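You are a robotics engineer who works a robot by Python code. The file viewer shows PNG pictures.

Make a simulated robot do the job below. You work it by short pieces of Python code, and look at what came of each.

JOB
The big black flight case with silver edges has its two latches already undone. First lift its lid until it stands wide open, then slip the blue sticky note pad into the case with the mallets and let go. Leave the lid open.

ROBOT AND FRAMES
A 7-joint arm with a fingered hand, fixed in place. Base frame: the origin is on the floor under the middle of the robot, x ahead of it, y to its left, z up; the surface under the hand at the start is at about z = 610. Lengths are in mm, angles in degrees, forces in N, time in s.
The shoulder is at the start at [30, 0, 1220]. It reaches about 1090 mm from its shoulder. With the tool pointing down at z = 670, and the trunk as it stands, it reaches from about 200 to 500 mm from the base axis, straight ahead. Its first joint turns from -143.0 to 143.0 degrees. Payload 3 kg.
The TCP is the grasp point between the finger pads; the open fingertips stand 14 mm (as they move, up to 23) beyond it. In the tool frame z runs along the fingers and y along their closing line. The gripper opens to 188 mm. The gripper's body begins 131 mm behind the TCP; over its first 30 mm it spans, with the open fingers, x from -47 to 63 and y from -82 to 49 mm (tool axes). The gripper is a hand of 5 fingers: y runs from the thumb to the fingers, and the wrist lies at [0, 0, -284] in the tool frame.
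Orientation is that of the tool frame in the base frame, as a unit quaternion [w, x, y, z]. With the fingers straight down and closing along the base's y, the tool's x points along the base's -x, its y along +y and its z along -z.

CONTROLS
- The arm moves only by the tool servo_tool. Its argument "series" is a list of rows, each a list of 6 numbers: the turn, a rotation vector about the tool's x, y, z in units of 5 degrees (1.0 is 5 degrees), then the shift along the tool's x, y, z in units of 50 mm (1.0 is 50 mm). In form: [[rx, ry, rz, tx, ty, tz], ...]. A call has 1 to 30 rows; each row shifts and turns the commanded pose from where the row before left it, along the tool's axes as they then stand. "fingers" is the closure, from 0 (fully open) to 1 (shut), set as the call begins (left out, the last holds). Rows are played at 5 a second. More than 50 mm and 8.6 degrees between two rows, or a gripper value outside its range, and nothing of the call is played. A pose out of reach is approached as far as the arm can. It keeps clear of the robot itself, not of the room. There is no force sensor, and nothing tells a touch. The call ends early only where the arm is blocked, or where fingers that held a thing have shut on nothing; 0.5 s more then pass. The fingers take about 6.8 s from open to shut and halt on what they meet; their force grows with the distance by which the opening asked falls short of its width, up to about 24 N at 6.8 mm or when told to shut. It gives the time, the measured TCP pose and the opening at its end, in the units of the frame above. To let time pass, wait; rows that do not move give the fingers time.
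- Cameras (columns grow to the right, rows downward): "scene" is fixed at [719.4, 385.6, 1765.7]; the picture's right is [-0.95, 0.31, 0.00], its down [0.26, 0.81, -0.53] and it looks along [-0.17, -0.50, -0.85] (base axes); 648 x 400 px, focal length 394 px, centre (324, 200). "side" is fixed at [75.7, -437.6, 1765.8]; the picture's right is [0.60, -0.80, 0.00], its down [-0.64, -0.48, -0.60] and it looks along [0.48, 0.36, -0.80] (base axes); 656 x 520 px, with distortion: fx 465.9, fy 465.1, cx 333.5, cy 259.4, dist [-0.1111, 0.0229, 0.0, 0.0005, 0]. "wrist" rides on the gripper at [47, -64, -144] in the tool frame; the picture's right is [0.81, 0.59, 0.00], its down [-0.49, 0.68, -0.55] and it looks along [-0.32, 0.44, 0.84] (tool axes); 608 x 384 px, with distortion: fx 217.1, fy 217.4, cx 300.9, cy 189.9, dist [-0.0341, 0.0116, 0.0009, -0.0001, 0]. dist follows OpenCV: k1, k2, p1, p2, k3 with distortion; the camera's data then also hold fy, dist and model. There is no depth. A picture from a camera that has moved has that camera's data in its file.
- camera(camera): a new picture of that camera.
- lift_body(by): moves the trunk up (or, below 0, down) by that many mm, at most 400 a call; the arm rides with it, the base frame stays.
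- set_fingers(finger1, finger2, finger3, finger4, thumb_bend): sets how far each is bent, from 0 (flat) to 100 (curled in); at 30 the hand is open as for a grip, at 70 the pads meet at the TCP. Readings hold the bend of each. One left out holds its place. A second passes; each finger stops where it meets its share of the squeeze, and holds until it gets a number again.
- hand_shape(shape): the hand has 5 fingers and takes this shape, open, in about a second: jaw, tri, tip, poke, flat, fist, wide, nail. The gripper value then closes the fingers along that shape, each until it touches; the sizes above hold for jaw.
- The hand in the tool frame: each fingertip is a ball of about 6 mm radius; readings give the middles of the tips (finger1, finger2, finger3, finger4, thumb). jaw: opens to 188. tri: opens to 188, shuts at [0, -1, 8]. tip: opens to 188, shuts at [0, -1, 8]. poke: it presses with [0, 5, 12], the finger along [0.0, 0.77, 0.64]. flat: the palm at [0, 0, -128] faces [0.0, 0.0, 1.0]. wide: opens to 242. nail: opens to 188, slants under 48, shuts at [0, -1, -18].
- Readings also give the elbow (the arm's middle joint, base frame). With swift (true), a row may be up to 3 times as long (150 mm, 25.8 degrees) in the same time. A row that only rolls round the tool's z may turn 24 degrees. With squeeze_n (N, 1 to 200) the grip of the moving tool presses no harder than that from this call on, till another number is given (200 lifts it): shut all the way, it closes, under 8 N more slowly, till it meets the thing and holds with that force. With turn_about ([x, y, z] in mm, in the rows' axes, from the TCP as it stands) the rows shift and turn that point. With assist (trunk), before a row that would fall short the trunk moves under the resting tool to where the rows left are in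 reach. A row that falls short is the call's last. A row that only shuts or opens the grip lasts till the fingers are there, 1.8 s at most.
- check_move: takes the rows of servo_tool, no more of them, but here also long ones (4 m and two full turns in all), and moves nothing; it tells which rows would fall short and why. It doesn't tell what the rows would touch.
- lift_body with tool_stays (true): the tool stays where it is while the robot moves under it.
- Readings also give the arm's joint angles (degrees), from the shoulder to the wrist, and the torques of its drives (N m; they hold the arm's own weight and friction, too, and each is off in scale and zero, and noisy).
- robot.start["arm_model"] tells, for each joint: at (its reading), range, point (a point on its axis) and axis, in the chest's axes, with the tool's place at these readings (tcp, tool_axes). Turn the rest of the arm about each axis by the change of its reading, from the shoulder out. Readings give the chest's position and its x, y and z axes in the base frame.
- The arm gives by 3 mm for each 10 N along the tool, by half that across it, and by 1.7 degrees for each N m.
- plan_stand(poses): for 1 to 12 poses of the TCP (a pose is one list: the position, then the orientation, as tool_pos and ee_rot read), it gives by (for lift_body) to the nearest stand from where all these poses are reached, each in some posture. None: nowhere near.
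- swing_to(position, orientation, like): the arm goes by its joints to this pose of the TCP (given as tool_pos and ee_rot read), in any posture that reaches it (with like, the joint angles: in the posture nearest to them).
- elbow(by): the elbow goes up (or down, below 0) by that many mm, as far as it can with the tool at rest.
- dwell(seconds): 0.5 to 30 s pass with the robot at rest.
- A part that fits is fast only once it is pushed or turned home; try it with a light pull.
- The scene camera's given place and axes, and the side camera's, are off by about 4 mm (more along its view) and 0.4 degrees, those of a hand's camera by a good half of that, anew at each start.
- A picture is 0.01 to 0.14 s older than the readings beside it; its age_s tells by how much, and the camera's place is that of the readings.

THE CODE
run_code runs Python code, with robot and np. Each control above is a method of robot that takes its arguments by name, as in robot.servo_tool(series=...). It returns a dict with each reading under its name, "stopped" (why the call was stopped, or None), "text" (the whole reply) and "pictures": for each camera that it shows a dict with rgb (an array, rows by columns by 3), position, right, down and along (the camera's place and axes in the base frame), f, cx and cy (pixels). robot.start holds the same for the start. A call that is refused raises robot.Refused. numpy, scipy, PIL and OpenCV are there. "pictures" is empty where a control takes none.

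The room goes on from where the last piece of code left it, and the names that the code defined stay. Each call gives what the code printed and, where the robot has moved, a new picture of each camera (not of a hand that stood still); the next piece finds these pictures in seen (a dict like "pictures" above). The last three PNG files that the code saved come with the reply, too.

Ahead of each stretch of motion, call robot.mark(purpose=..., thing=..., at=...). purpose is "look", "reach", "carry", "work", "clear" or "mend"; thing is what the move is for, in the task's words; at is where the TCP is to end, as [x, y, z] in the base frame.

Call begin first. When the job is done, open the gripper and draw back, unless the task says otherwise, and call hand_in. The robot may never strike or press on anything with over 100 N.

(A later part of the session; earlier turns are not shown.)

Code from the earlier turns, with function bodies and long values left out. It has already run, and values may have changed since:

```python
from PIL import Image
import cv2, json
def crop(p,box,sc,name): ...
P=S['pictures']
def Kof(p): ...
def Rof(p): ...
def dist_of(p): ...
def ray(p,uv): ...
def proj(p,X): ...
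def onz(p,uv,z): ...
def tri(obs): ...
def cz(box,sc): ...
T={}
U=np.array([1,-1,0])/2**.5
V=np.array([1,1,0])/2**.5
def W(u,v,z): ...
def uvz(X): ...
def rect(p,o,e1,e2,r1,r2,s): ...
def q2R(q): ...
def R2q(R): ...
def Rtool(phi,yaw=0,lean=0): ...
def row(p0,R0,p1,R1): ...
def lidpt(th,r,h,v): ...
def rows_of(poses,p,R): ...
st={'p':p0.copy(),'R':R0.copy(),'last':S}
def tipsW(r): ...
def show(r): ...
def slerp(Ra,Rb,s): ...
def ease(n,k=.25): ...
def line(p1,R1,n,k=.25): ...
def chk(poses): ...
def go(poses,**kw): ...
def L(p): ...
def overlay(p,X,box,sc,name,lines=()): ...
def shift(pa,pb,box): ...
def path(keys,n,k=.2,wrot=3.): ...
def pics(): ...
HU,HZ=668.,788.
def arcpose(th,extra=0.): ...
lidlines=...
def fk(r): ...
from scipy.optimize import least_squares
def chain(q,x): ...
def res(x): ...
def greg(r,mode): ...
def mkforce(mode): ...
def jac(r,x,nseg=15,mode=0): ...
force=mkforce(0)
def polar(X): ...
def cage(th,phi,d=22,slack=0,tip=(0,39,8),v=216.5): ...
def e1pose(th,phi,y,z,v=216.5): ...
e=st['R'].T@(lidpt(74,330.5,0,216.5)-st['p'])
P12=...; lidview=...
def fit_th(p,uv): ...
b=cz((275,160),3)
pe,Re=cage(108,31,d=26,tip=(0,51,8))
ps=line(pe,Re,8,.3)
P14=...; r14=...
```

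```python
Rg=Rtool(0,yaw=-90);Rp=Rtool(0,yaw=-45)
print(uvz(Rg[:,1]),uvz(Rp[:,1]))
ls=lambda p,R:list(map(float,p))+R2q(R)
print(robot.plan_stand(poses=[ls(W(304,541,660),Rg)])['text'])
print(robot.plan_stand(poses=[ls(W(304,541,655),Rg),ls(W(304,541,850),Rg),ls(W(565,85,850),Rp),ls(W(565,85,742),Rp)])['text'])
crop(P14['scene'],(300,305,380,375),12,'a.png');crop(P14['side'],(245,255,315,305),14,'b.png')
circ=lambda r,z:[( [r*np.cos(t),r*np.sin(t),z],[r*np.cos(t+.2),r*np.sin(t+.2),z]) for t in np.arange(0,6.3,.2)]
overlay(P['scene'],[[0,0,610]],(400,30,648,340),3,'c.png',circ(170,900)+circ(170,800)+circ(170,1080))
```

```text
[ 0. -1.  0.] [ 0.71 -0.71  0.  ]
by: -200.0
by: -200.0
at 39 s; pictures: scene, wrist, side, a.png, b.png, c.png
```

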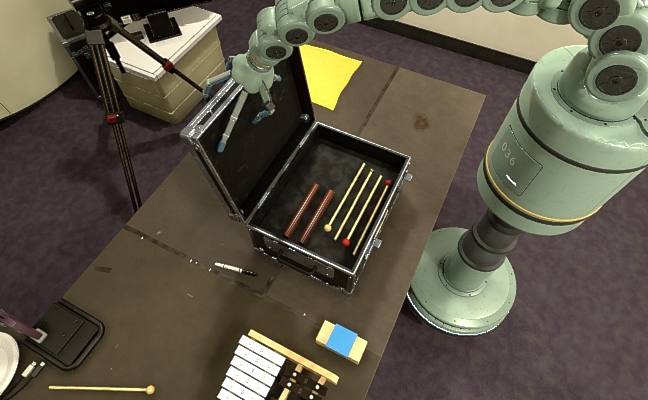

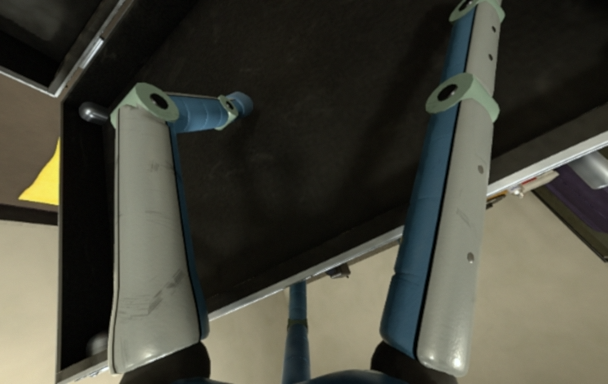

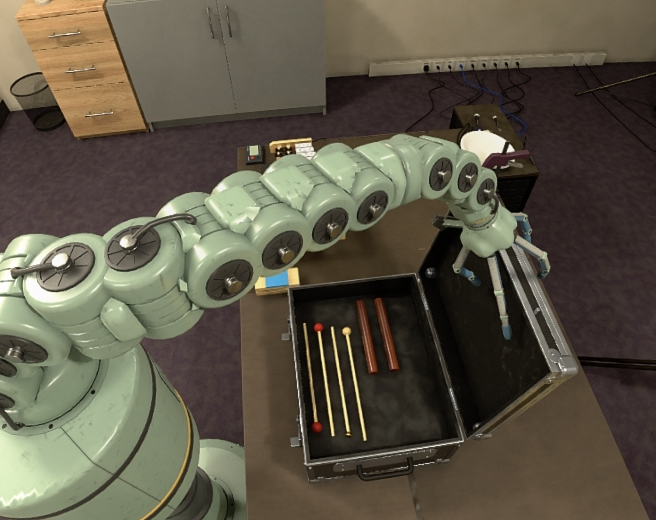

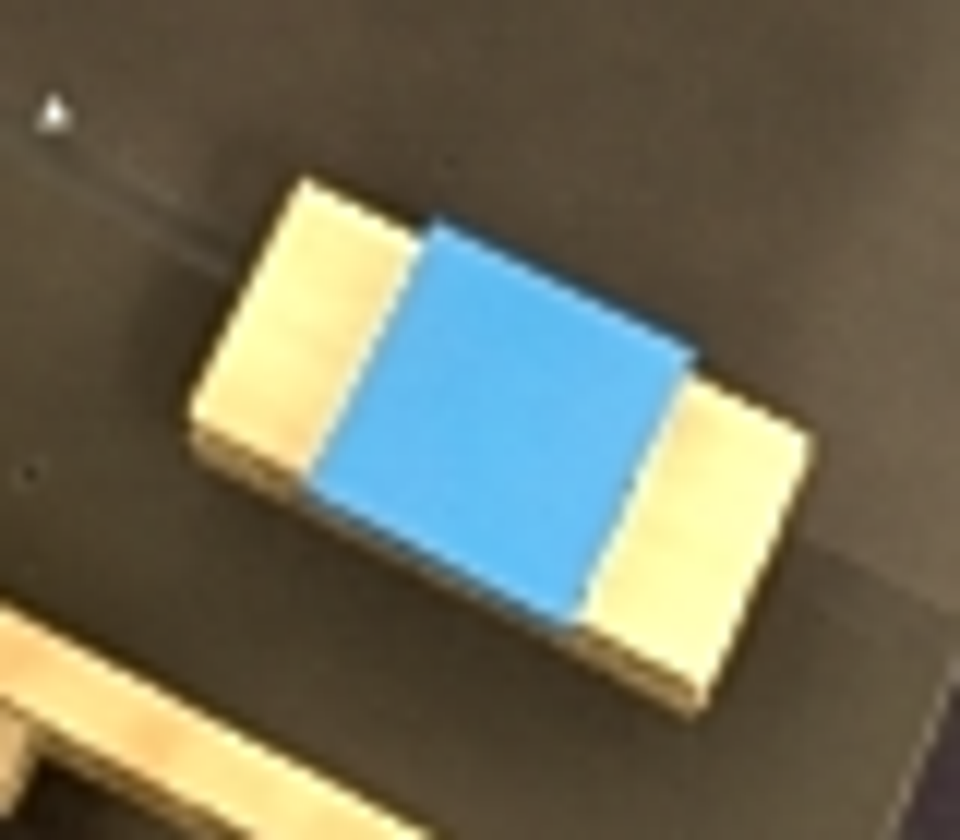

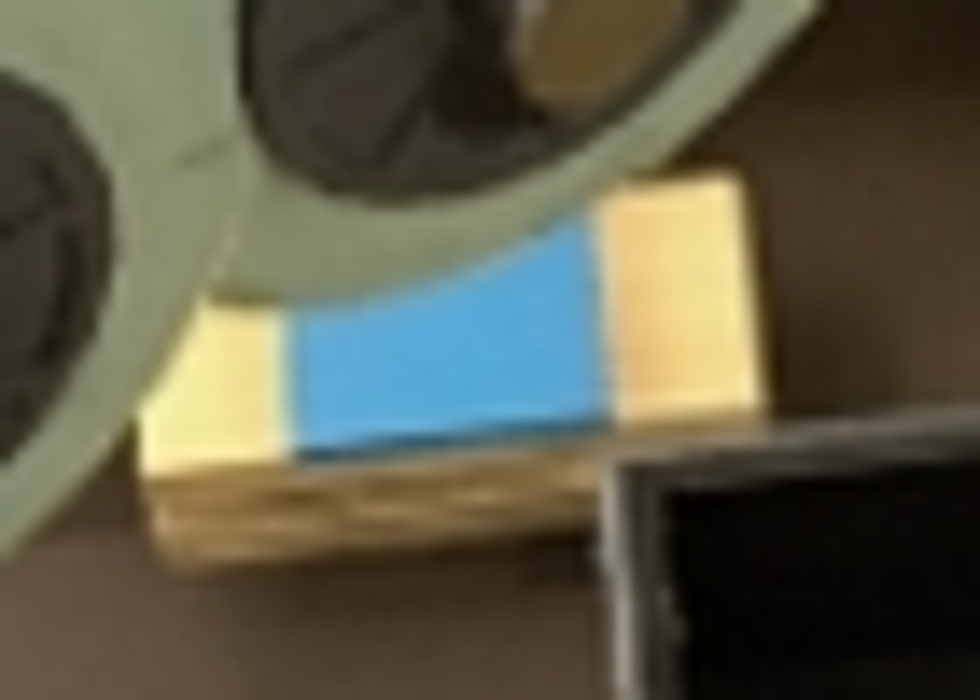

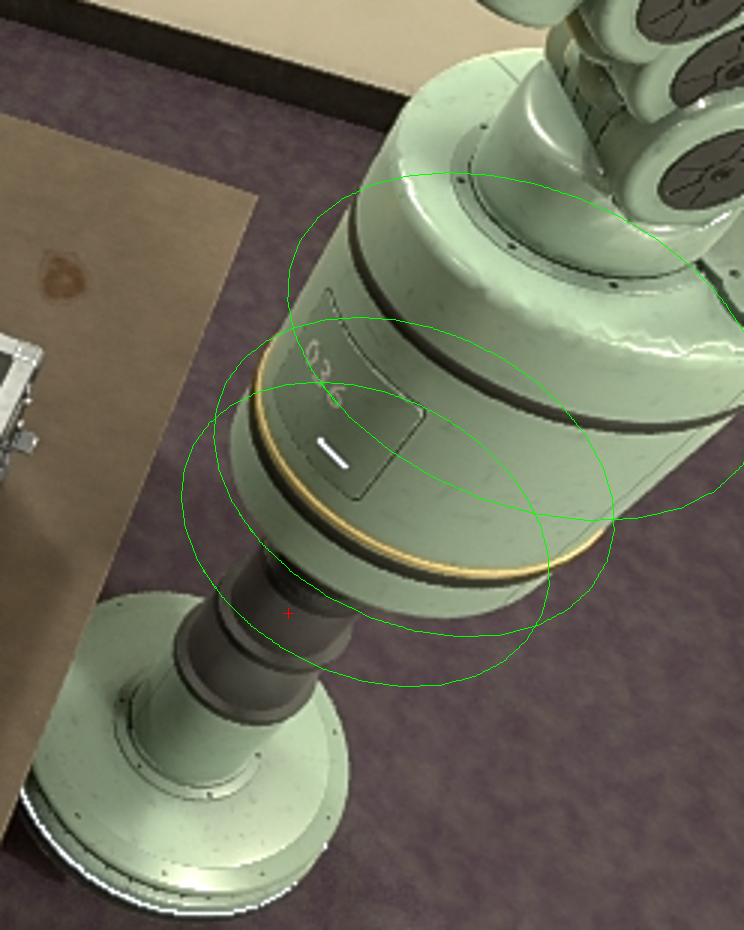

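```python
def handpts(tp):
    out=[]
    for t in np.array(tp,float):
        r=np.hypot(*t[:2]);d=np.r_[t[:2]/r,0]
        J=[(38,-134),(r,t[2])] if r>120 else [(38,-134),(78,-74),(r+(100-r)*.5-7,-25),(r,t[2])]
        for A,B in zip(J,J[1:]):
            for q in np.linspace(A,B,15):out.append(d*q[0]+np.array([0,0,q[1]]))
    return np.array(out+[[47,-64,-144]])
def lidclear(p,R,H,th=100.5):
    X=uvz(p+H@R.T);t=np.radians(th);du=X[:,0]-HU;dz=X[:,2]-HZ
    Q=np.c_[-du*np.cos(t)+dz*np.sin(t),du*np.sin(t)+dz*np.cos(t),X[:,1]]
    bd=lambda Q,lo,hi:np.linalg.norm(np.maximum(0,np.maximum(np.array(lo)-Q,Q-np.array(hi))),axis=1).min()
    lid=min(bd(Q,(318,0,-27),(331,53,408)),bd(Q,(0,42,-27),(331,53,408)),bd(Q,(0,0,-27),(331,53,-14)),bd(Q,(0,0,395),(331,53,408)),bd(Q,(330,15,321),(343,21,328)),bd(Q,(330,15,70),(343,21,77)))
    base=min(bd(X,(337,-27,600),(350,408,790)),bd(X,(655,-27,600),(668,408,790)),bd(X,(337,-27,600),(668,-14,790)),bd(X,(337,395,600),(668,408,790)),bd(X,(440,408,715),(565,455,740)))
    return round(lid),round(base)
H=handpts(r14['fingertips'])
keys=[(W(750,217,1100),Rtool(31)),(W(705,224,1136),Rtool(28)),(W(560,330,1115),Rtool(16,yaw=-25)),(W(304,536,975),Rg)]
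ps=path(keys,28,.2)
print([lidclear(p,R,H)[0] for p,R in ps])
ok=chk(ps) and min(lidclear(p,R,H)[0] for p,R in ps)>=14
if ok:
    robot.mark(purpose='reach',thing='blue sticky note pad',at=L(W(304,536,755)))
    r15=go(ps)
    if r15['stopped'] is None:
        r16=robot.lift_body(by=-220);st['p']=st['p']-[0,0,220];show(r16);P16=pics()
```

```text
[20, 19, 18, 19, 22, 31, 42, 42, 37, 37, 47, 63, 82, 102, 123, 144, 164, 185, 206, 228, 251, 266, 280, 291, 300, 307, 311, 313]
max step 6.063520250422694 34.02301816922929
every row is in reach
stopped None t 45.0 tcp uvz [304.62 535.42 975.8 ] err [ 0.62 -0.58  0.8 ] rot err [0.07 0.47 0.03]
  opening 111.5
  bend [0.0, 46.0, 46.0, 0.0, 47.0]
  fingertips [[136.1, -44.5, -15.9], [37.5, 50.3, 7.4], [-37.3, 50.3, 6.3], [-135.8, -43.9, -15.4], [-0.5, -62.4, 7.2]]
  joint angles [13.3, 26.9, -20.9, 7.0, 6.3, 22.9, 160.9]
  joint torques [-0.57, -12.02, 2.07, -2.43, 0.33, -0.01, 0.14]
  elbow [433.1, 89.7, 1401.4]
  trunk travel left (down, up) [-328.0, 162.0]
  tips uvz [[440.6, 579.8, 992.9], [342.2, 485.1, 968.6], [267.3, 485.1, 969.1], [168.7, 579.4, 990.1], [304.2, 597.8, 968.7]]
stopped None t 48.5 tcp uvz [304.13 536.2  755.4 ] err [0.13 0.2  0.4 ] rot err [ 0.13  0.32 -0.08]
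  opening 111.5
  bend [0.0, 46.0, 46.0, 0.0, 47.0]
  fingertips [[136.1, -44.5, -15.9], [37.5, 50.3, 7.4], [-37.3, 50.3, 6.3], [-135.8, -43.9, -15.4], [-0.5, -62.4, 7.2]]
  joint angles [14.0, 27.1, -21.3, 6.7, 6.0, 23.1, 161.2]
  joint torques [-0.98, -12.43, 2.93, -1.9, 0.13, 0.09, 0.25]
  elbow [435.2, 86.7, 1178.5]
  trunk travel left (down, up) [-108.0, 382.0]
  tips uvz [[440.1, 580.8, 772.2], [341.7, 486.0, 748.1], [266.9, 485.9, 748.8], [168.2, 579.9, 770.1], [303.6, 598.6, 748.3]]
at 48 s; pictures: scene, wrist, side
```

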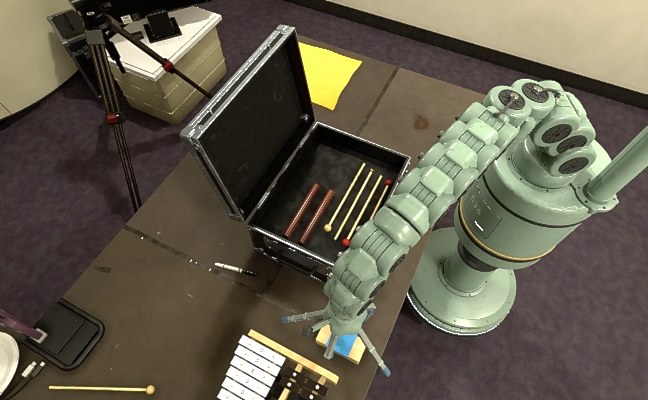

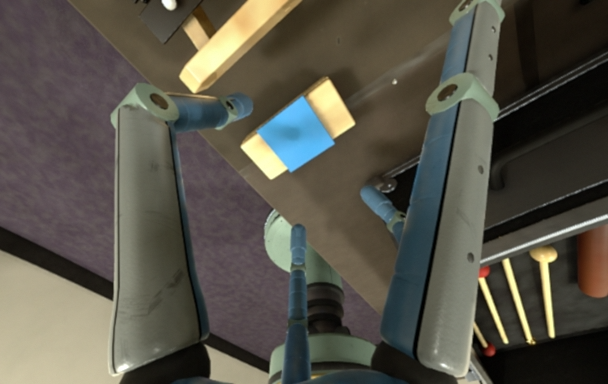

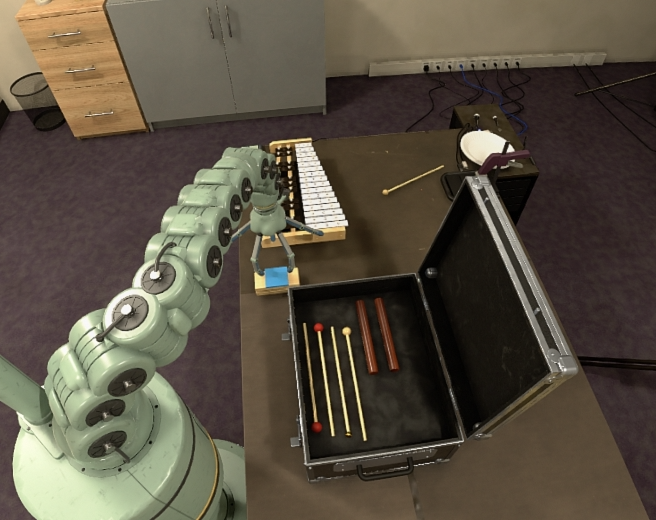

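```python
overlay(P16['wrist'],list(tipsW(r16))+[T[k] for k in T if k[:3] in('pad','blk')],(210,60,400,250),5,'a.png')
Image.fromarray(rect(P16['wrist'],W(0,0,657.5),U,V,(220,390),(610,470),6)).save('b.png')
overlay(P16['side'],list(tipsW(r16))+[T[k] for k in T if k[:3] in('pad','blk')],(225,200,335,305),9,'c.png')
```

```text
at 48 s; pictures: a.png, b.png, c.png
```

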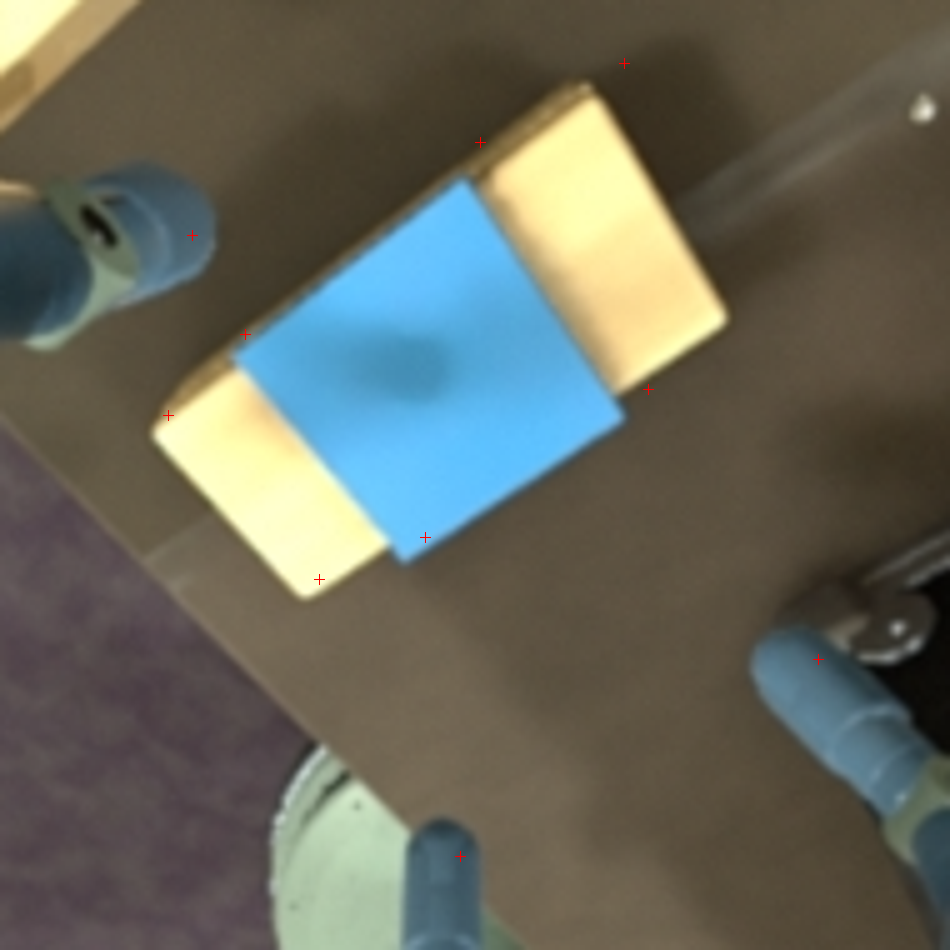

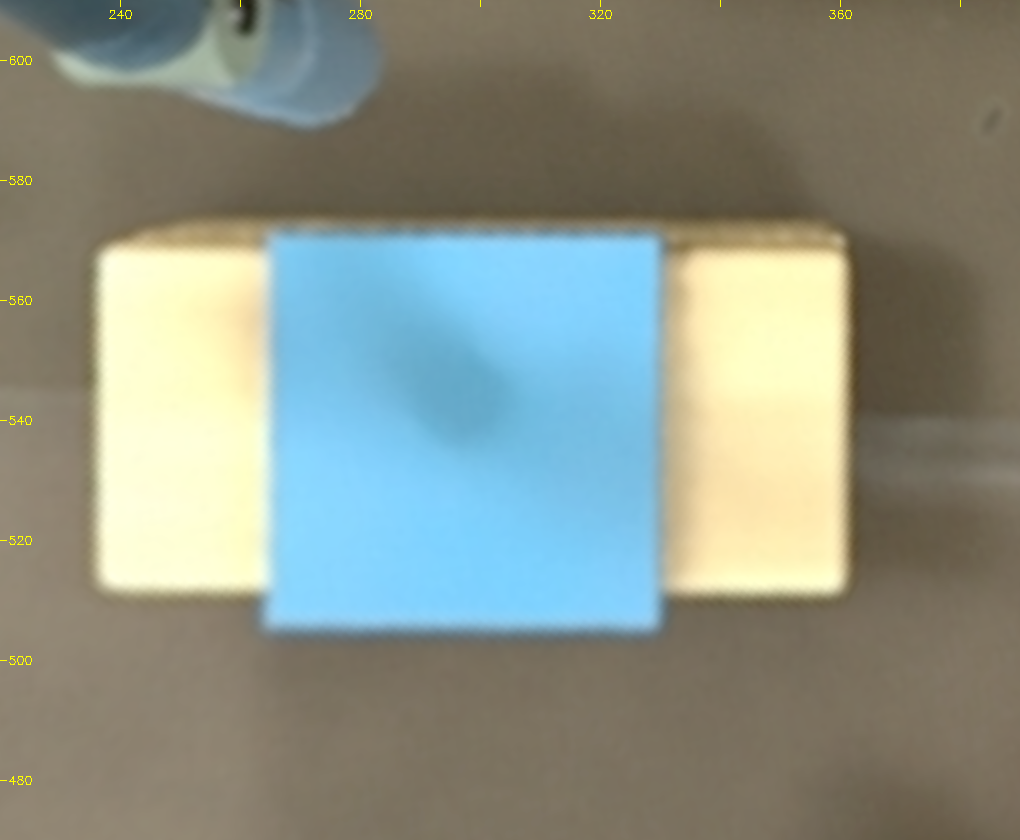

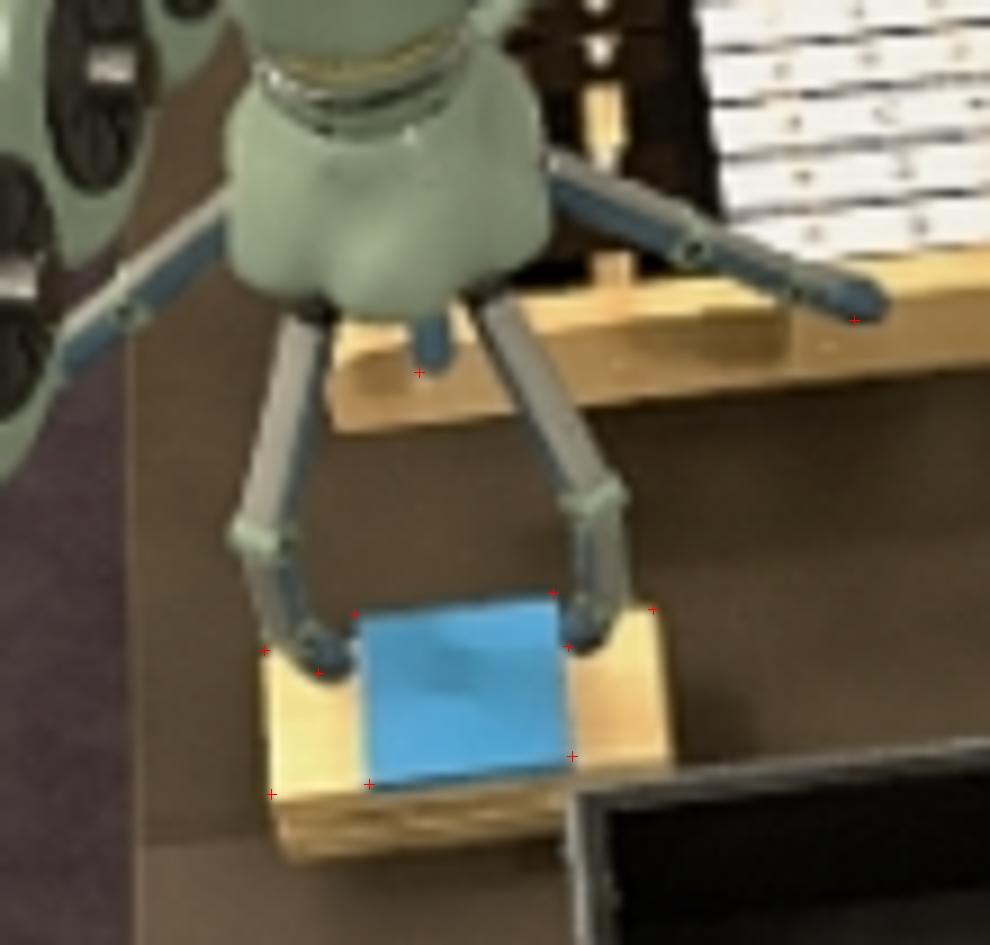

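```python
pg=W(301,531,661)
ps=line(pg,Rg,9,.35)
if chk(ps):
    robot.mark(purpose='reach',thing='blue sticky note pad',at=L(pg))
    r17=go(ps,fingers=0.46);P17=pics()
    overlay(P17['wrist'],tipsW(r17),(200,60,420,260),5,'a.png')
    Image.fromarray(rect(P17['wrist'],W(0,0,657.5),U,V,(220,390),(610,470),6)).save('b.png')
    overlay(P17['side'],tipsW(r17),(225,210,335,315),9,'c.png')
```

```text
max step 3.393884568634851e-16 16.07962785283865
every row is in reach
stopped None t 50.8 tcp uvz [300.8  531.74 663.2 ] err [-0.2   0.74  2.2 ] rot err [ 0.18  0.42 -0.08]
  opening 100.1
  bend [0.0, 49.0, 49.0, 5.0, 49.0]
  fingertips [[137.3, -44.1, -16.7], [33.9, 46.0, 6.8], [-32.8, 46.0, 7.0], [-128.7, -42.3, -9.9], [-0.5, -55.8, 7.6]]
  joint angles [9.6, 31.2, -17.9, 6.5, -2.8, 20.3, 162.5]
  joint torques [-0.66, -12.78, 0.26, -2.63, 0.23, -0.07, 0.23]
  elbow [444.8, 91.8, 1108.3]
  trunk travel left (down, up) [-108.0, 382.0]
  tips uvz [[437.9, 576.0, 681.0], [334.8, 485.8, 656.5], [268.1, 485.7, 655.8], [172.0, 573.8, 672.3], [300.3, 587.6, 655.8]]
at 51 s; pictures: scene, wrist, side, a.png, b.png, c.png
```

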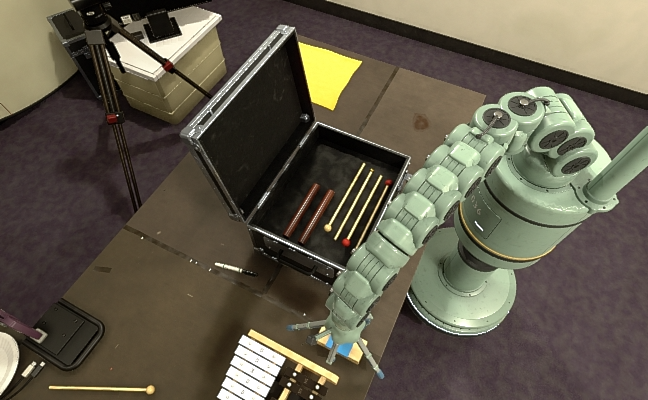

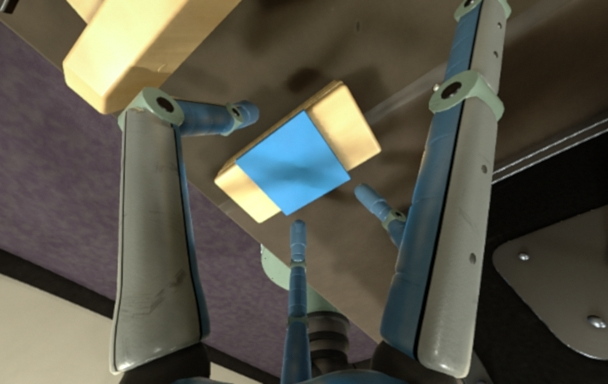

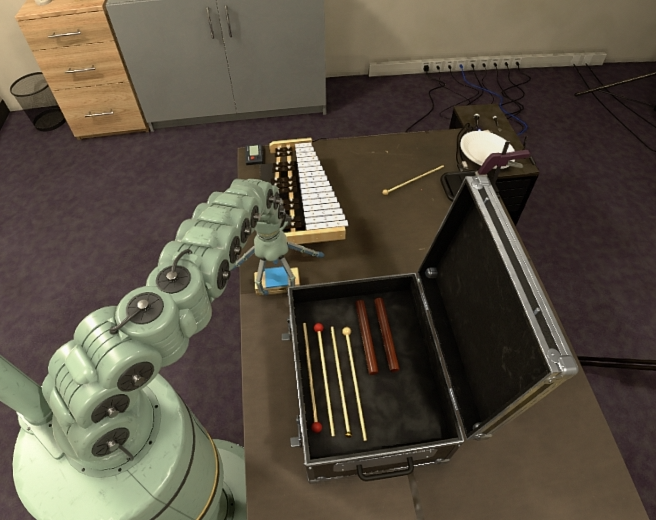

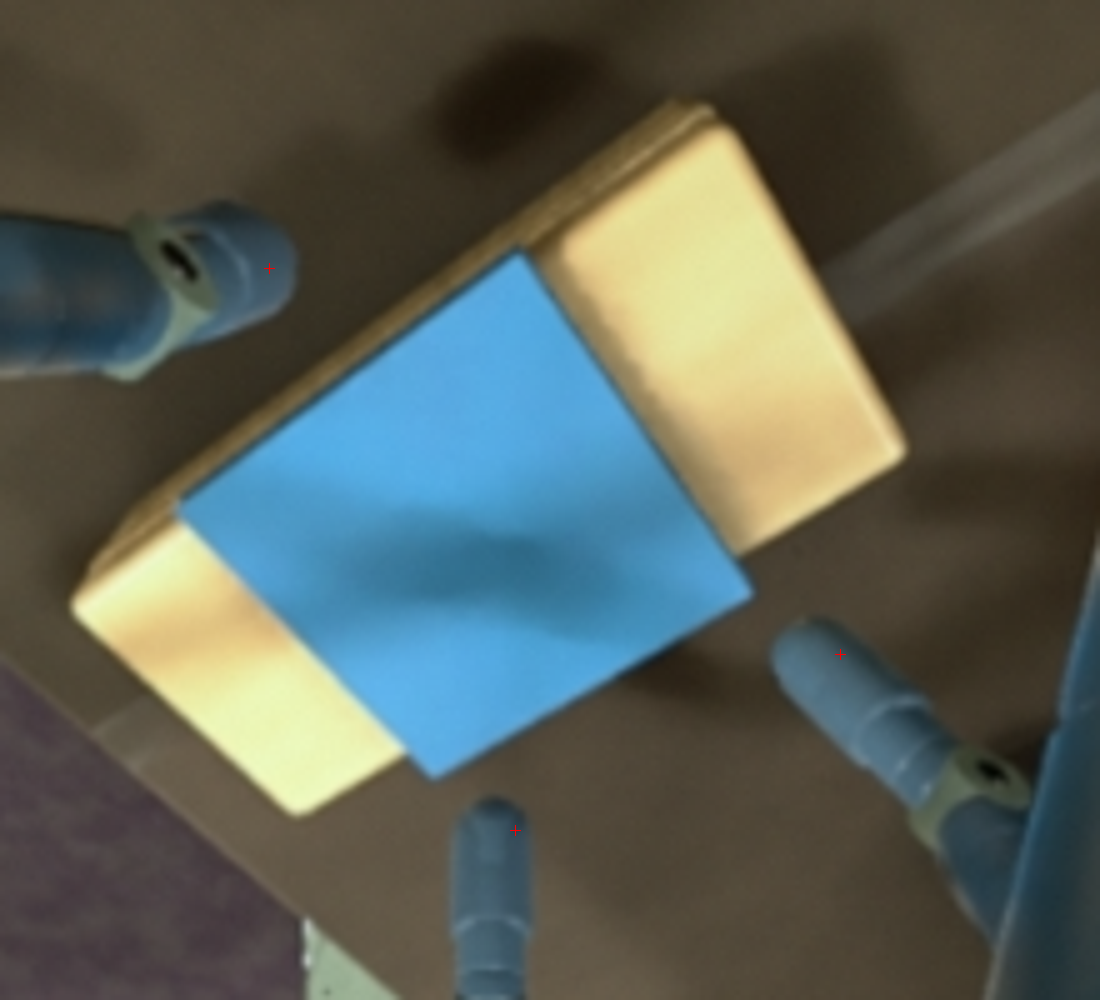

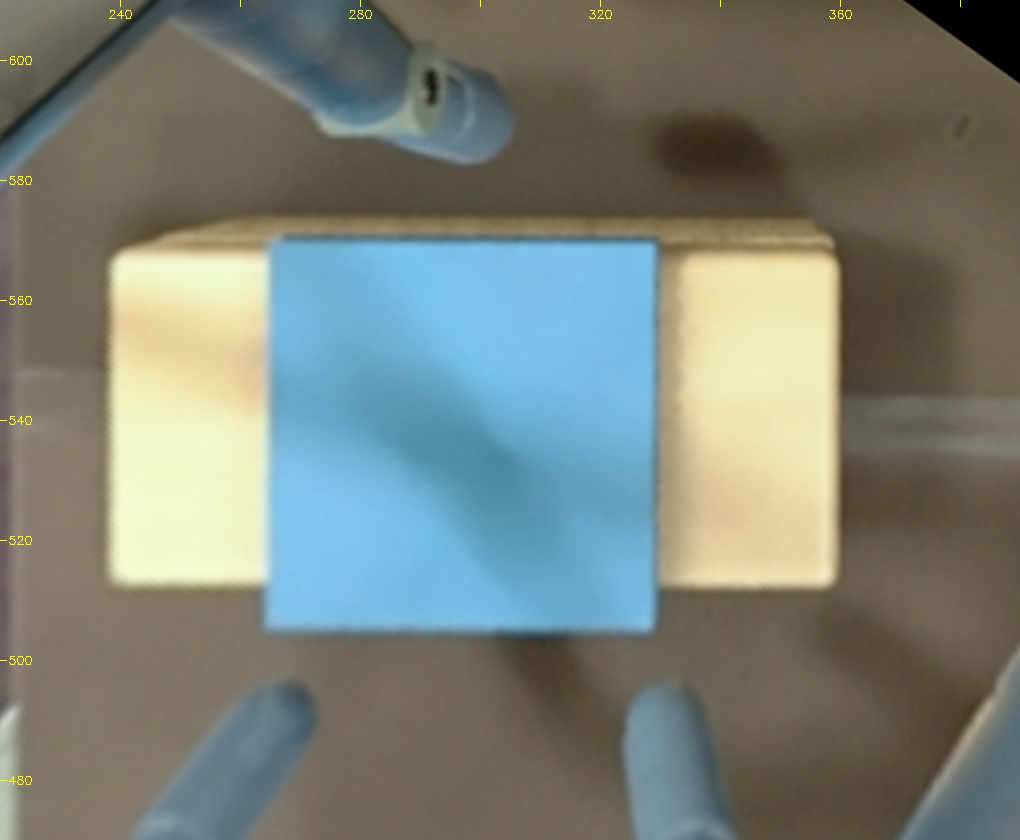

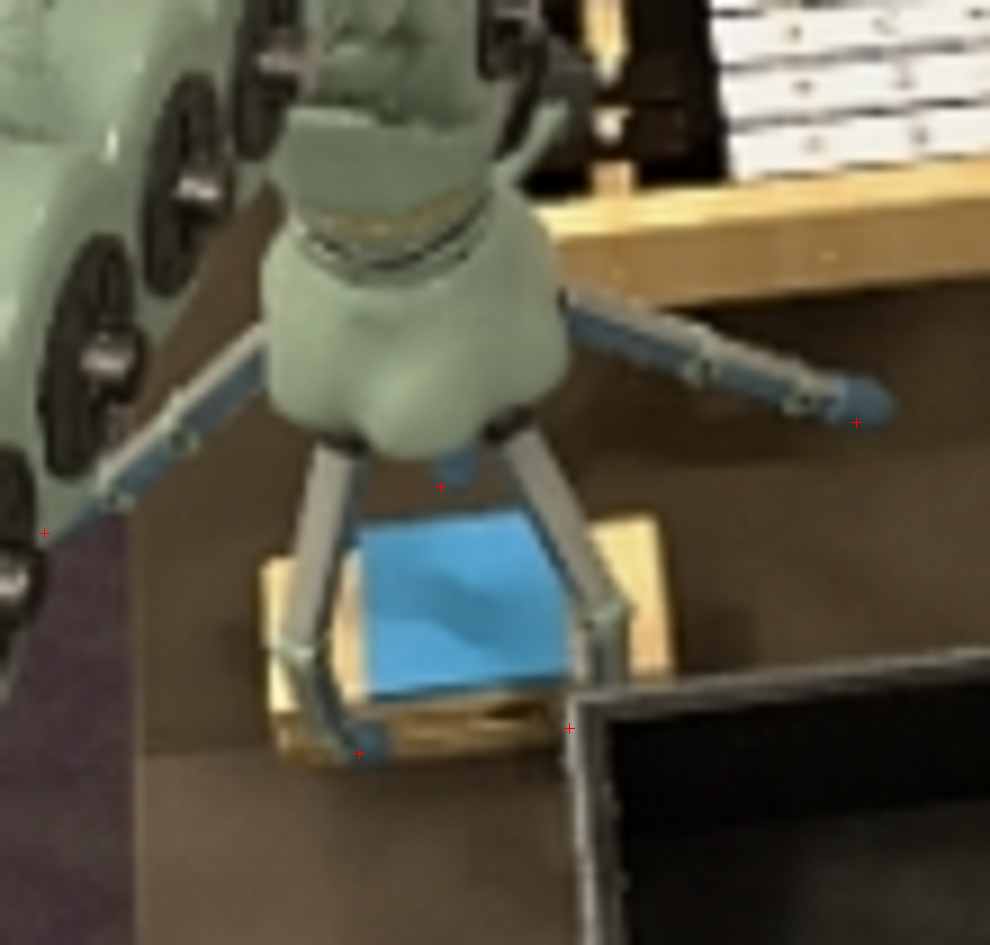

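```python
pg=W(299.7,529.7,658)
robot.mark(purpose='reach',thing='blue sticky note pad',at=L(pg))
r18=go(line(pg,Rg,2)+[(pg,Rg)]*6,fingers=1.0,squeeze_n=8);P18=pics()
overlay(P18['wrist'],tipsW(r18),(200,60,420,260),5,'a.png')
Image.fromarray(rect(P18['wrist'],W(0,0,657.5),U,V,(220,390),(610,470),6)).save('b.png')
overlay(P18['side'],tipsW(r18),(225,210,335,315),9,'c.png')
```

```text
stopped None t 53.0 tcp uvz [300.94 530.47 659.7 ] err [1.24 0.77 1.7 ] rot err [ 0.18  0.42 -0.08]
  opening 70.4
  bend [14.0, 55.0, 55.0, 13.0, 55.0]
  fingertips [[116.1, -37.1, -0.6], [24.1, 33.6, 5.9], [-23.8, 33.8, 6.5], [-118.8, -39.3, -3.7], [0.3, -41.2, 7.4]]
  joint angles [9.5, 31.2, -17.9, 6.7, -2.9, 20.0, 162.5]
  joint torques [-0.86, -12.89, 0.04, -2.49, 0.23, -0.09, 0.12]
  elbow [443.8, 88.7, 1105.4]
  trunk travel left (down, up) [-108.0, 382.0]
  tips uvz [[417.0, 567.7, 661.3], [325.1, 496.9, 653.9], [277.2, 496.7, 652.9], [182.1, 569.6, 662.6], [301.2, 571.7, 652.4]]
at 53 s; pictures: scene, wrist, side, a.png, b.png, c.png
```

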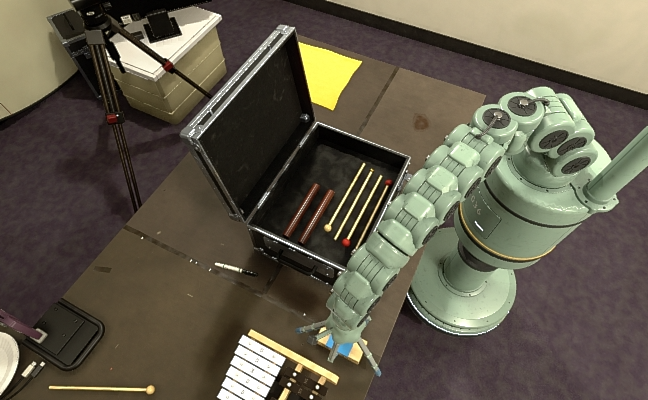

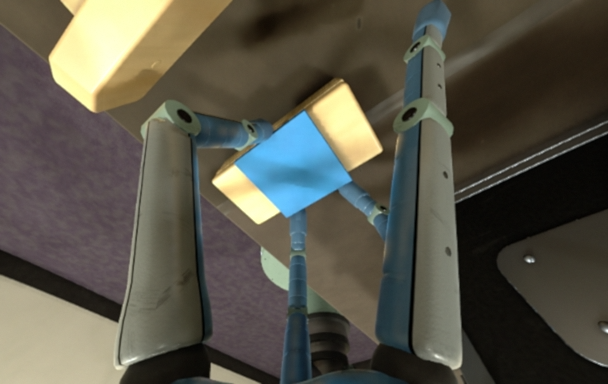

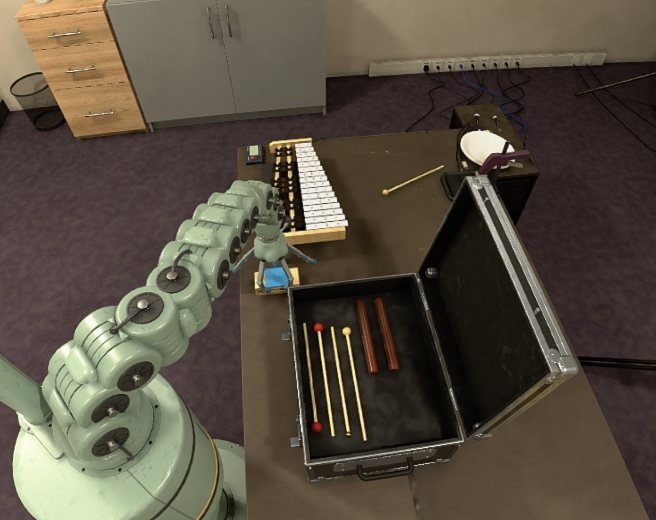

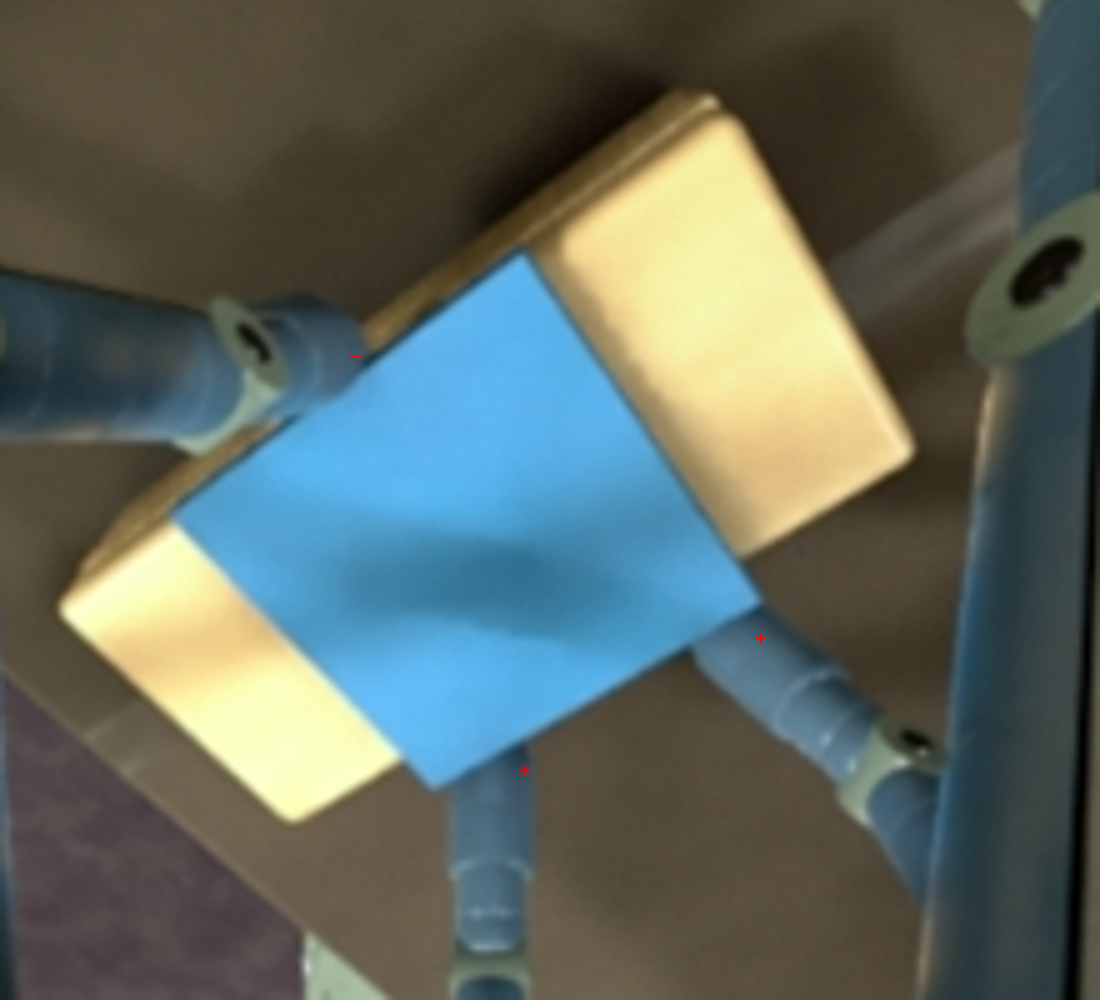

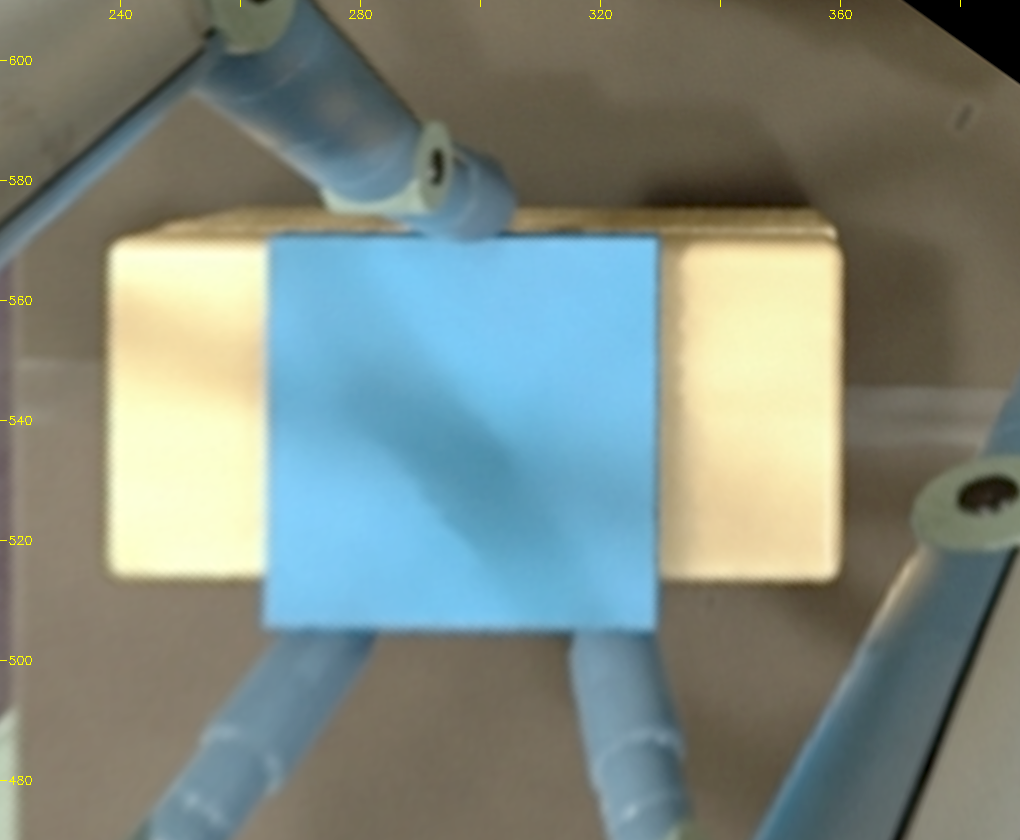

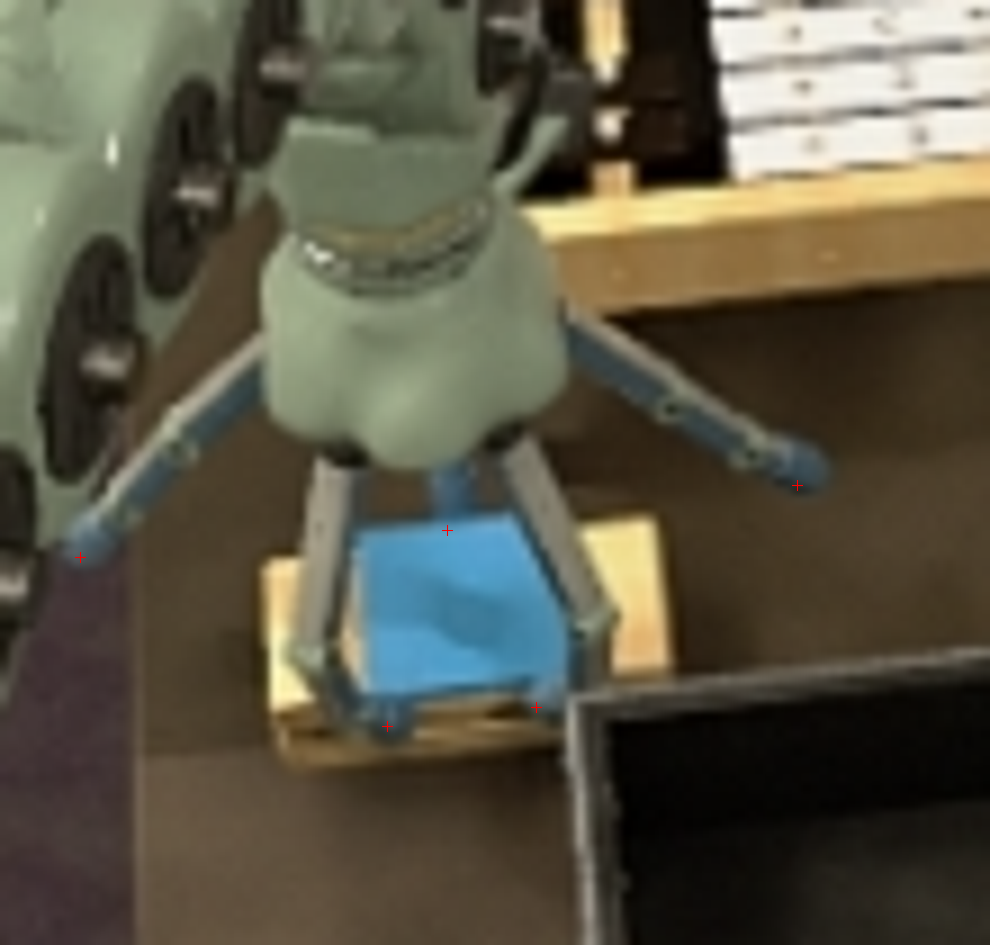

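```python
def fingerpts(t):
    t=np.array(t,float);r=np.hypot(*t[:2]);d=np.r_[t[:2]/r,0];Lk=np.array([72.4,48.6,35])
    def J(q):
        an=np.radians([q[0],q[0]-q[1],q[0]-1.7*q[1]]);return np.vstack([[38,-134],[38,-134]+np.cumsum(np.c_[Lk*np.sin(an),Lk*np.cos(an)],0)])
    q=least_squares(lambda q:J(q)[-1]-[r,t[2]],[30,20],bounds=([-90,0],[90,90])).x;Jq=J(q)
    return np.array([d*x[0]+np.array([0,0,x[1]]) for A,B in zip(Jq,Jq[1:]) for x in np.linspace(A,B,10)]),Jq
print(fingerpts(r18['fingertips'][1])[1],fingerpts(r17['fingertips'][1])[1])
Hc=np.vstack([fingerpts(t)[0] for t in r18['fingertips']]);Ho=np.vstack([fingerpts(t)[0] for t in r16['fingertips']])
padp=np.array([[x,y-4,6] for x in np.linspace(-27,27,5) for y in np.linspace(-27,27,5)])
HH=np.vstack([Hc,Ho,padp,[[47,-64,-144],[58,-79,-144]]])
bias=np.array([-3,-3,0.])
caps=[((517,171,743),(517,370,743),13),((567,171,743),(567,370,743),13),((472,21,735),(472,290,741),5),((438,38,740),(438,310,735),9),((404,38,735),(404,309,742),6),((371,61,743),(371,330,735),13)]
def clear(p,R,HH=HH):
    X=uvz(p+HH@R.T);m=[]
    for A,B,rr in caps:
        A=np.array(A)+bias;B=np.array(B)+bias;s=np.clip((X-A)@(B-A)/((B-A)@(B-A)),0,1);m.append(np.linalg.norm(X-A-s[:,None]*(B-A),axis=1).min()-rr)
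    return min(min(m),*lidclear(p,R,HH))-7
for psi in range(-50,130,10):
    R=Rtool(0,yaw=psi-90)
    best=max((round(clear(W(u,v,744),R),1),u,v) for u in range(520,615,5) for v in range(40,135,5));print(psi,best)
# inner wall check
for pp_,n in ((P16['side'],'a.png'),(P14['scene'],'b.png')):
    Image.fromarray(rect(pp_,W(0,0,789),U,V,(320,700),(430,-50),2.2)).save(n)
```

```text
[[  38.   -134.  ]
 [  71.4   -69.77]
 [  62.5   -21.99]
 [  41.35    5.9 ]] [[  38.   -134.  ]
 [  76.39  -72.61]
 [  73.59  -24.1 ]
 [  57.14    6.8 ]]
-50 (np.float64(-3.2), 520, 70)
-40 (-4, 520, 100)
-30 (-3, 580, 110)
-20 (-4, 580, 110)
-10 (-3, 580, 115)
0 (-2, 585, 120)
10 (np.float64(-0.1), 520, 65)
20 (1, 535, 80)
30 (np.float64(4.6), 535, 75)
40 (np.float64(5.7), 530, 80)
50 (np.float64(10.1), 555, 80)
60 (np.float64(2.9), 565, 95)
70 (np.float64(-0.9), 540, 105)
80 (2, 555, 120)
90 (np.float64(5.1), 575, 45)
100 (np.float64(6.6), 550, 40)
110 (8, 565, 50)
120 (np.float64(4.1), 545, 40)
at 53 s; pictures: a.png, b.png
```

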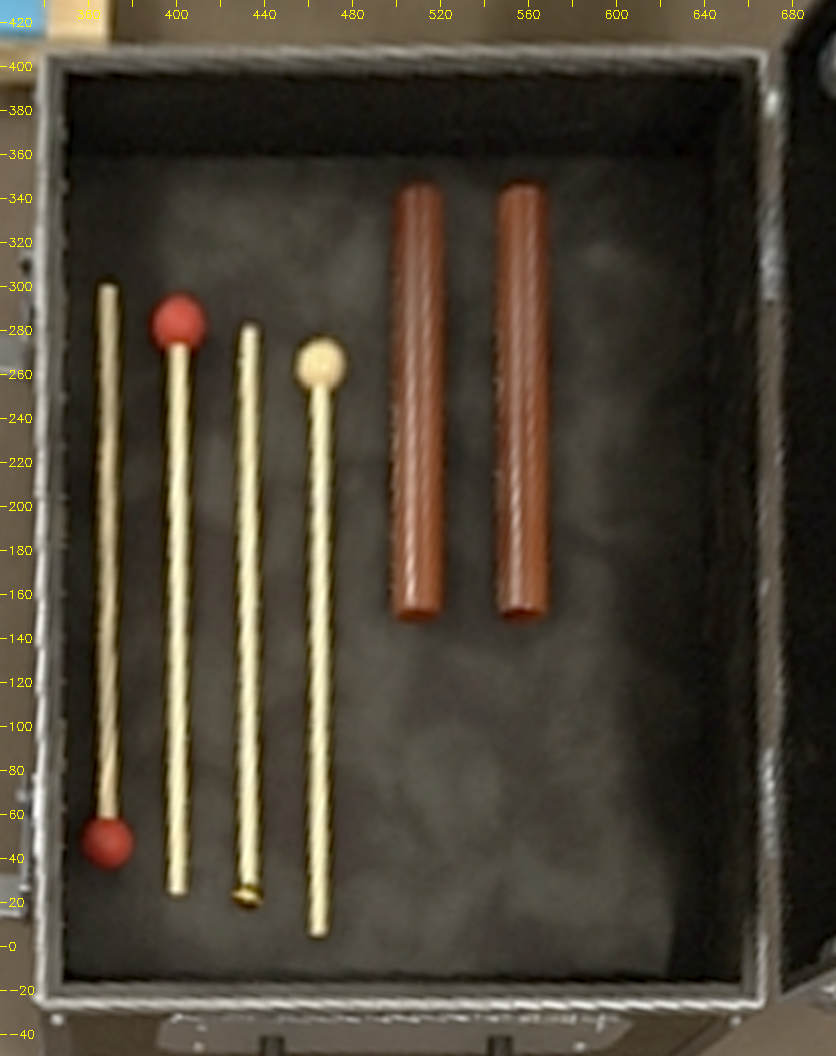

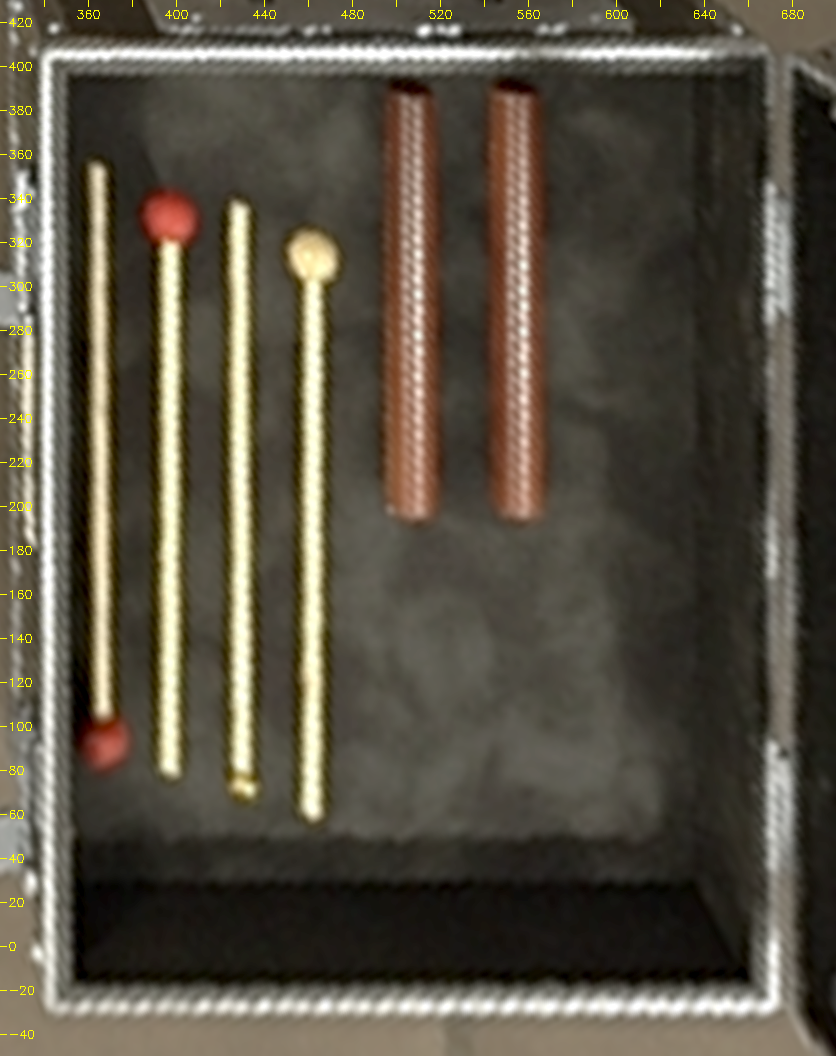

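```python
Rp=Rtool(0,yaw=-40)
keys=[(W(299.7,529.7,700),Rg),(W(312,515,815),Rtool(0,yaw=-87)),(W(400,360,860),Rtool(0,yaw=-70)),(W(535,115,845),Rtool(0,yaw=-44)),(W(555,80,795),Rp)]
ps=path(keys,30,.2)
print([lidclear(p,R,HH) for p,R in ps])
if chk(ps[1:]+[(W(555,80,743),Rp)]):
    robot.mark(purpose='carry',thing='blue sticky note pad',at=L(W(555,80,744)))
    r19=go(ps);P19=pics()
    overlay(P19['wrist'],tipsW(r19),(100,0,560,330),2,'a.png')
    im=rect(P19['wrist'],W(0,0,733),U,V,(380,690),(260,-50),3.3)
    for t in uvz(tipsW(r19)):cv2.circle(im,(int((t[0]-380)*3.3),int((260-t[1])*3.3)),20,(255,0,0),1)
    Image.fromarray(im).save('b.png')
    overlay(P19['side'],tipsW(r19),(300,300,500,480),5,'c.png')
```

```text
[(307, 60), (305, 60), (302, 60), (299, 60), (294, 60), (289, 59), (284, 57), (281, 60), (278, 61), (273, 58), (261, 51), (243, 49), (222, 55), (201, 61), (182, 62), (167, 63), (153, 66), (142, 75), (134, 72), (133, 71), (139, 73), (138, 79), (125, 87), (113, 76), (104, 64), (96, 52), (90, 42), (86, 35), (84, 31), (83, 29)]
max step 3.0182261882275148 52.000000000000014
every row is in reach
stopped None t 59.5 tcp uvz [555.36  79.9  795.8 ] err [ 0.36 -0.1   0.8 ] rot err [ 0.    0.   -0.04]
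  opening 70.4
  bend [13.0, 55.0, 55.0, 25.0, 55.0]
  fingertips [[119.3, -38.6, -1.9], [24.1, 33.6, 5.9], [-23.8, 33.8, 6.5], [-103.7, -31.7, 5.5], [0.3, -41.2, 7.4]]
  joint angles [42.9, 20.2, -3.6, 17.1, 4.6, 16.9, 45.4]
  joint torques [-1.22, -13.62, 1.2, -1.94, 0.31, 0.02, 0.15]
  elbow [339.1, -245.7, 1261.2]
  trunk travel left (down, up) [-108.0, 382.0]
  tips uvz [[602.4, 196.1, 797.7], [596.6, 76.8, 789.9], [566.0, 40.0, 789.3], [464.5, 20.8, 790.3], [524.0, 106.6, 788.4]]
at 60 s; pictures: scene, wrist, side, a.png, b.png, c.png
```

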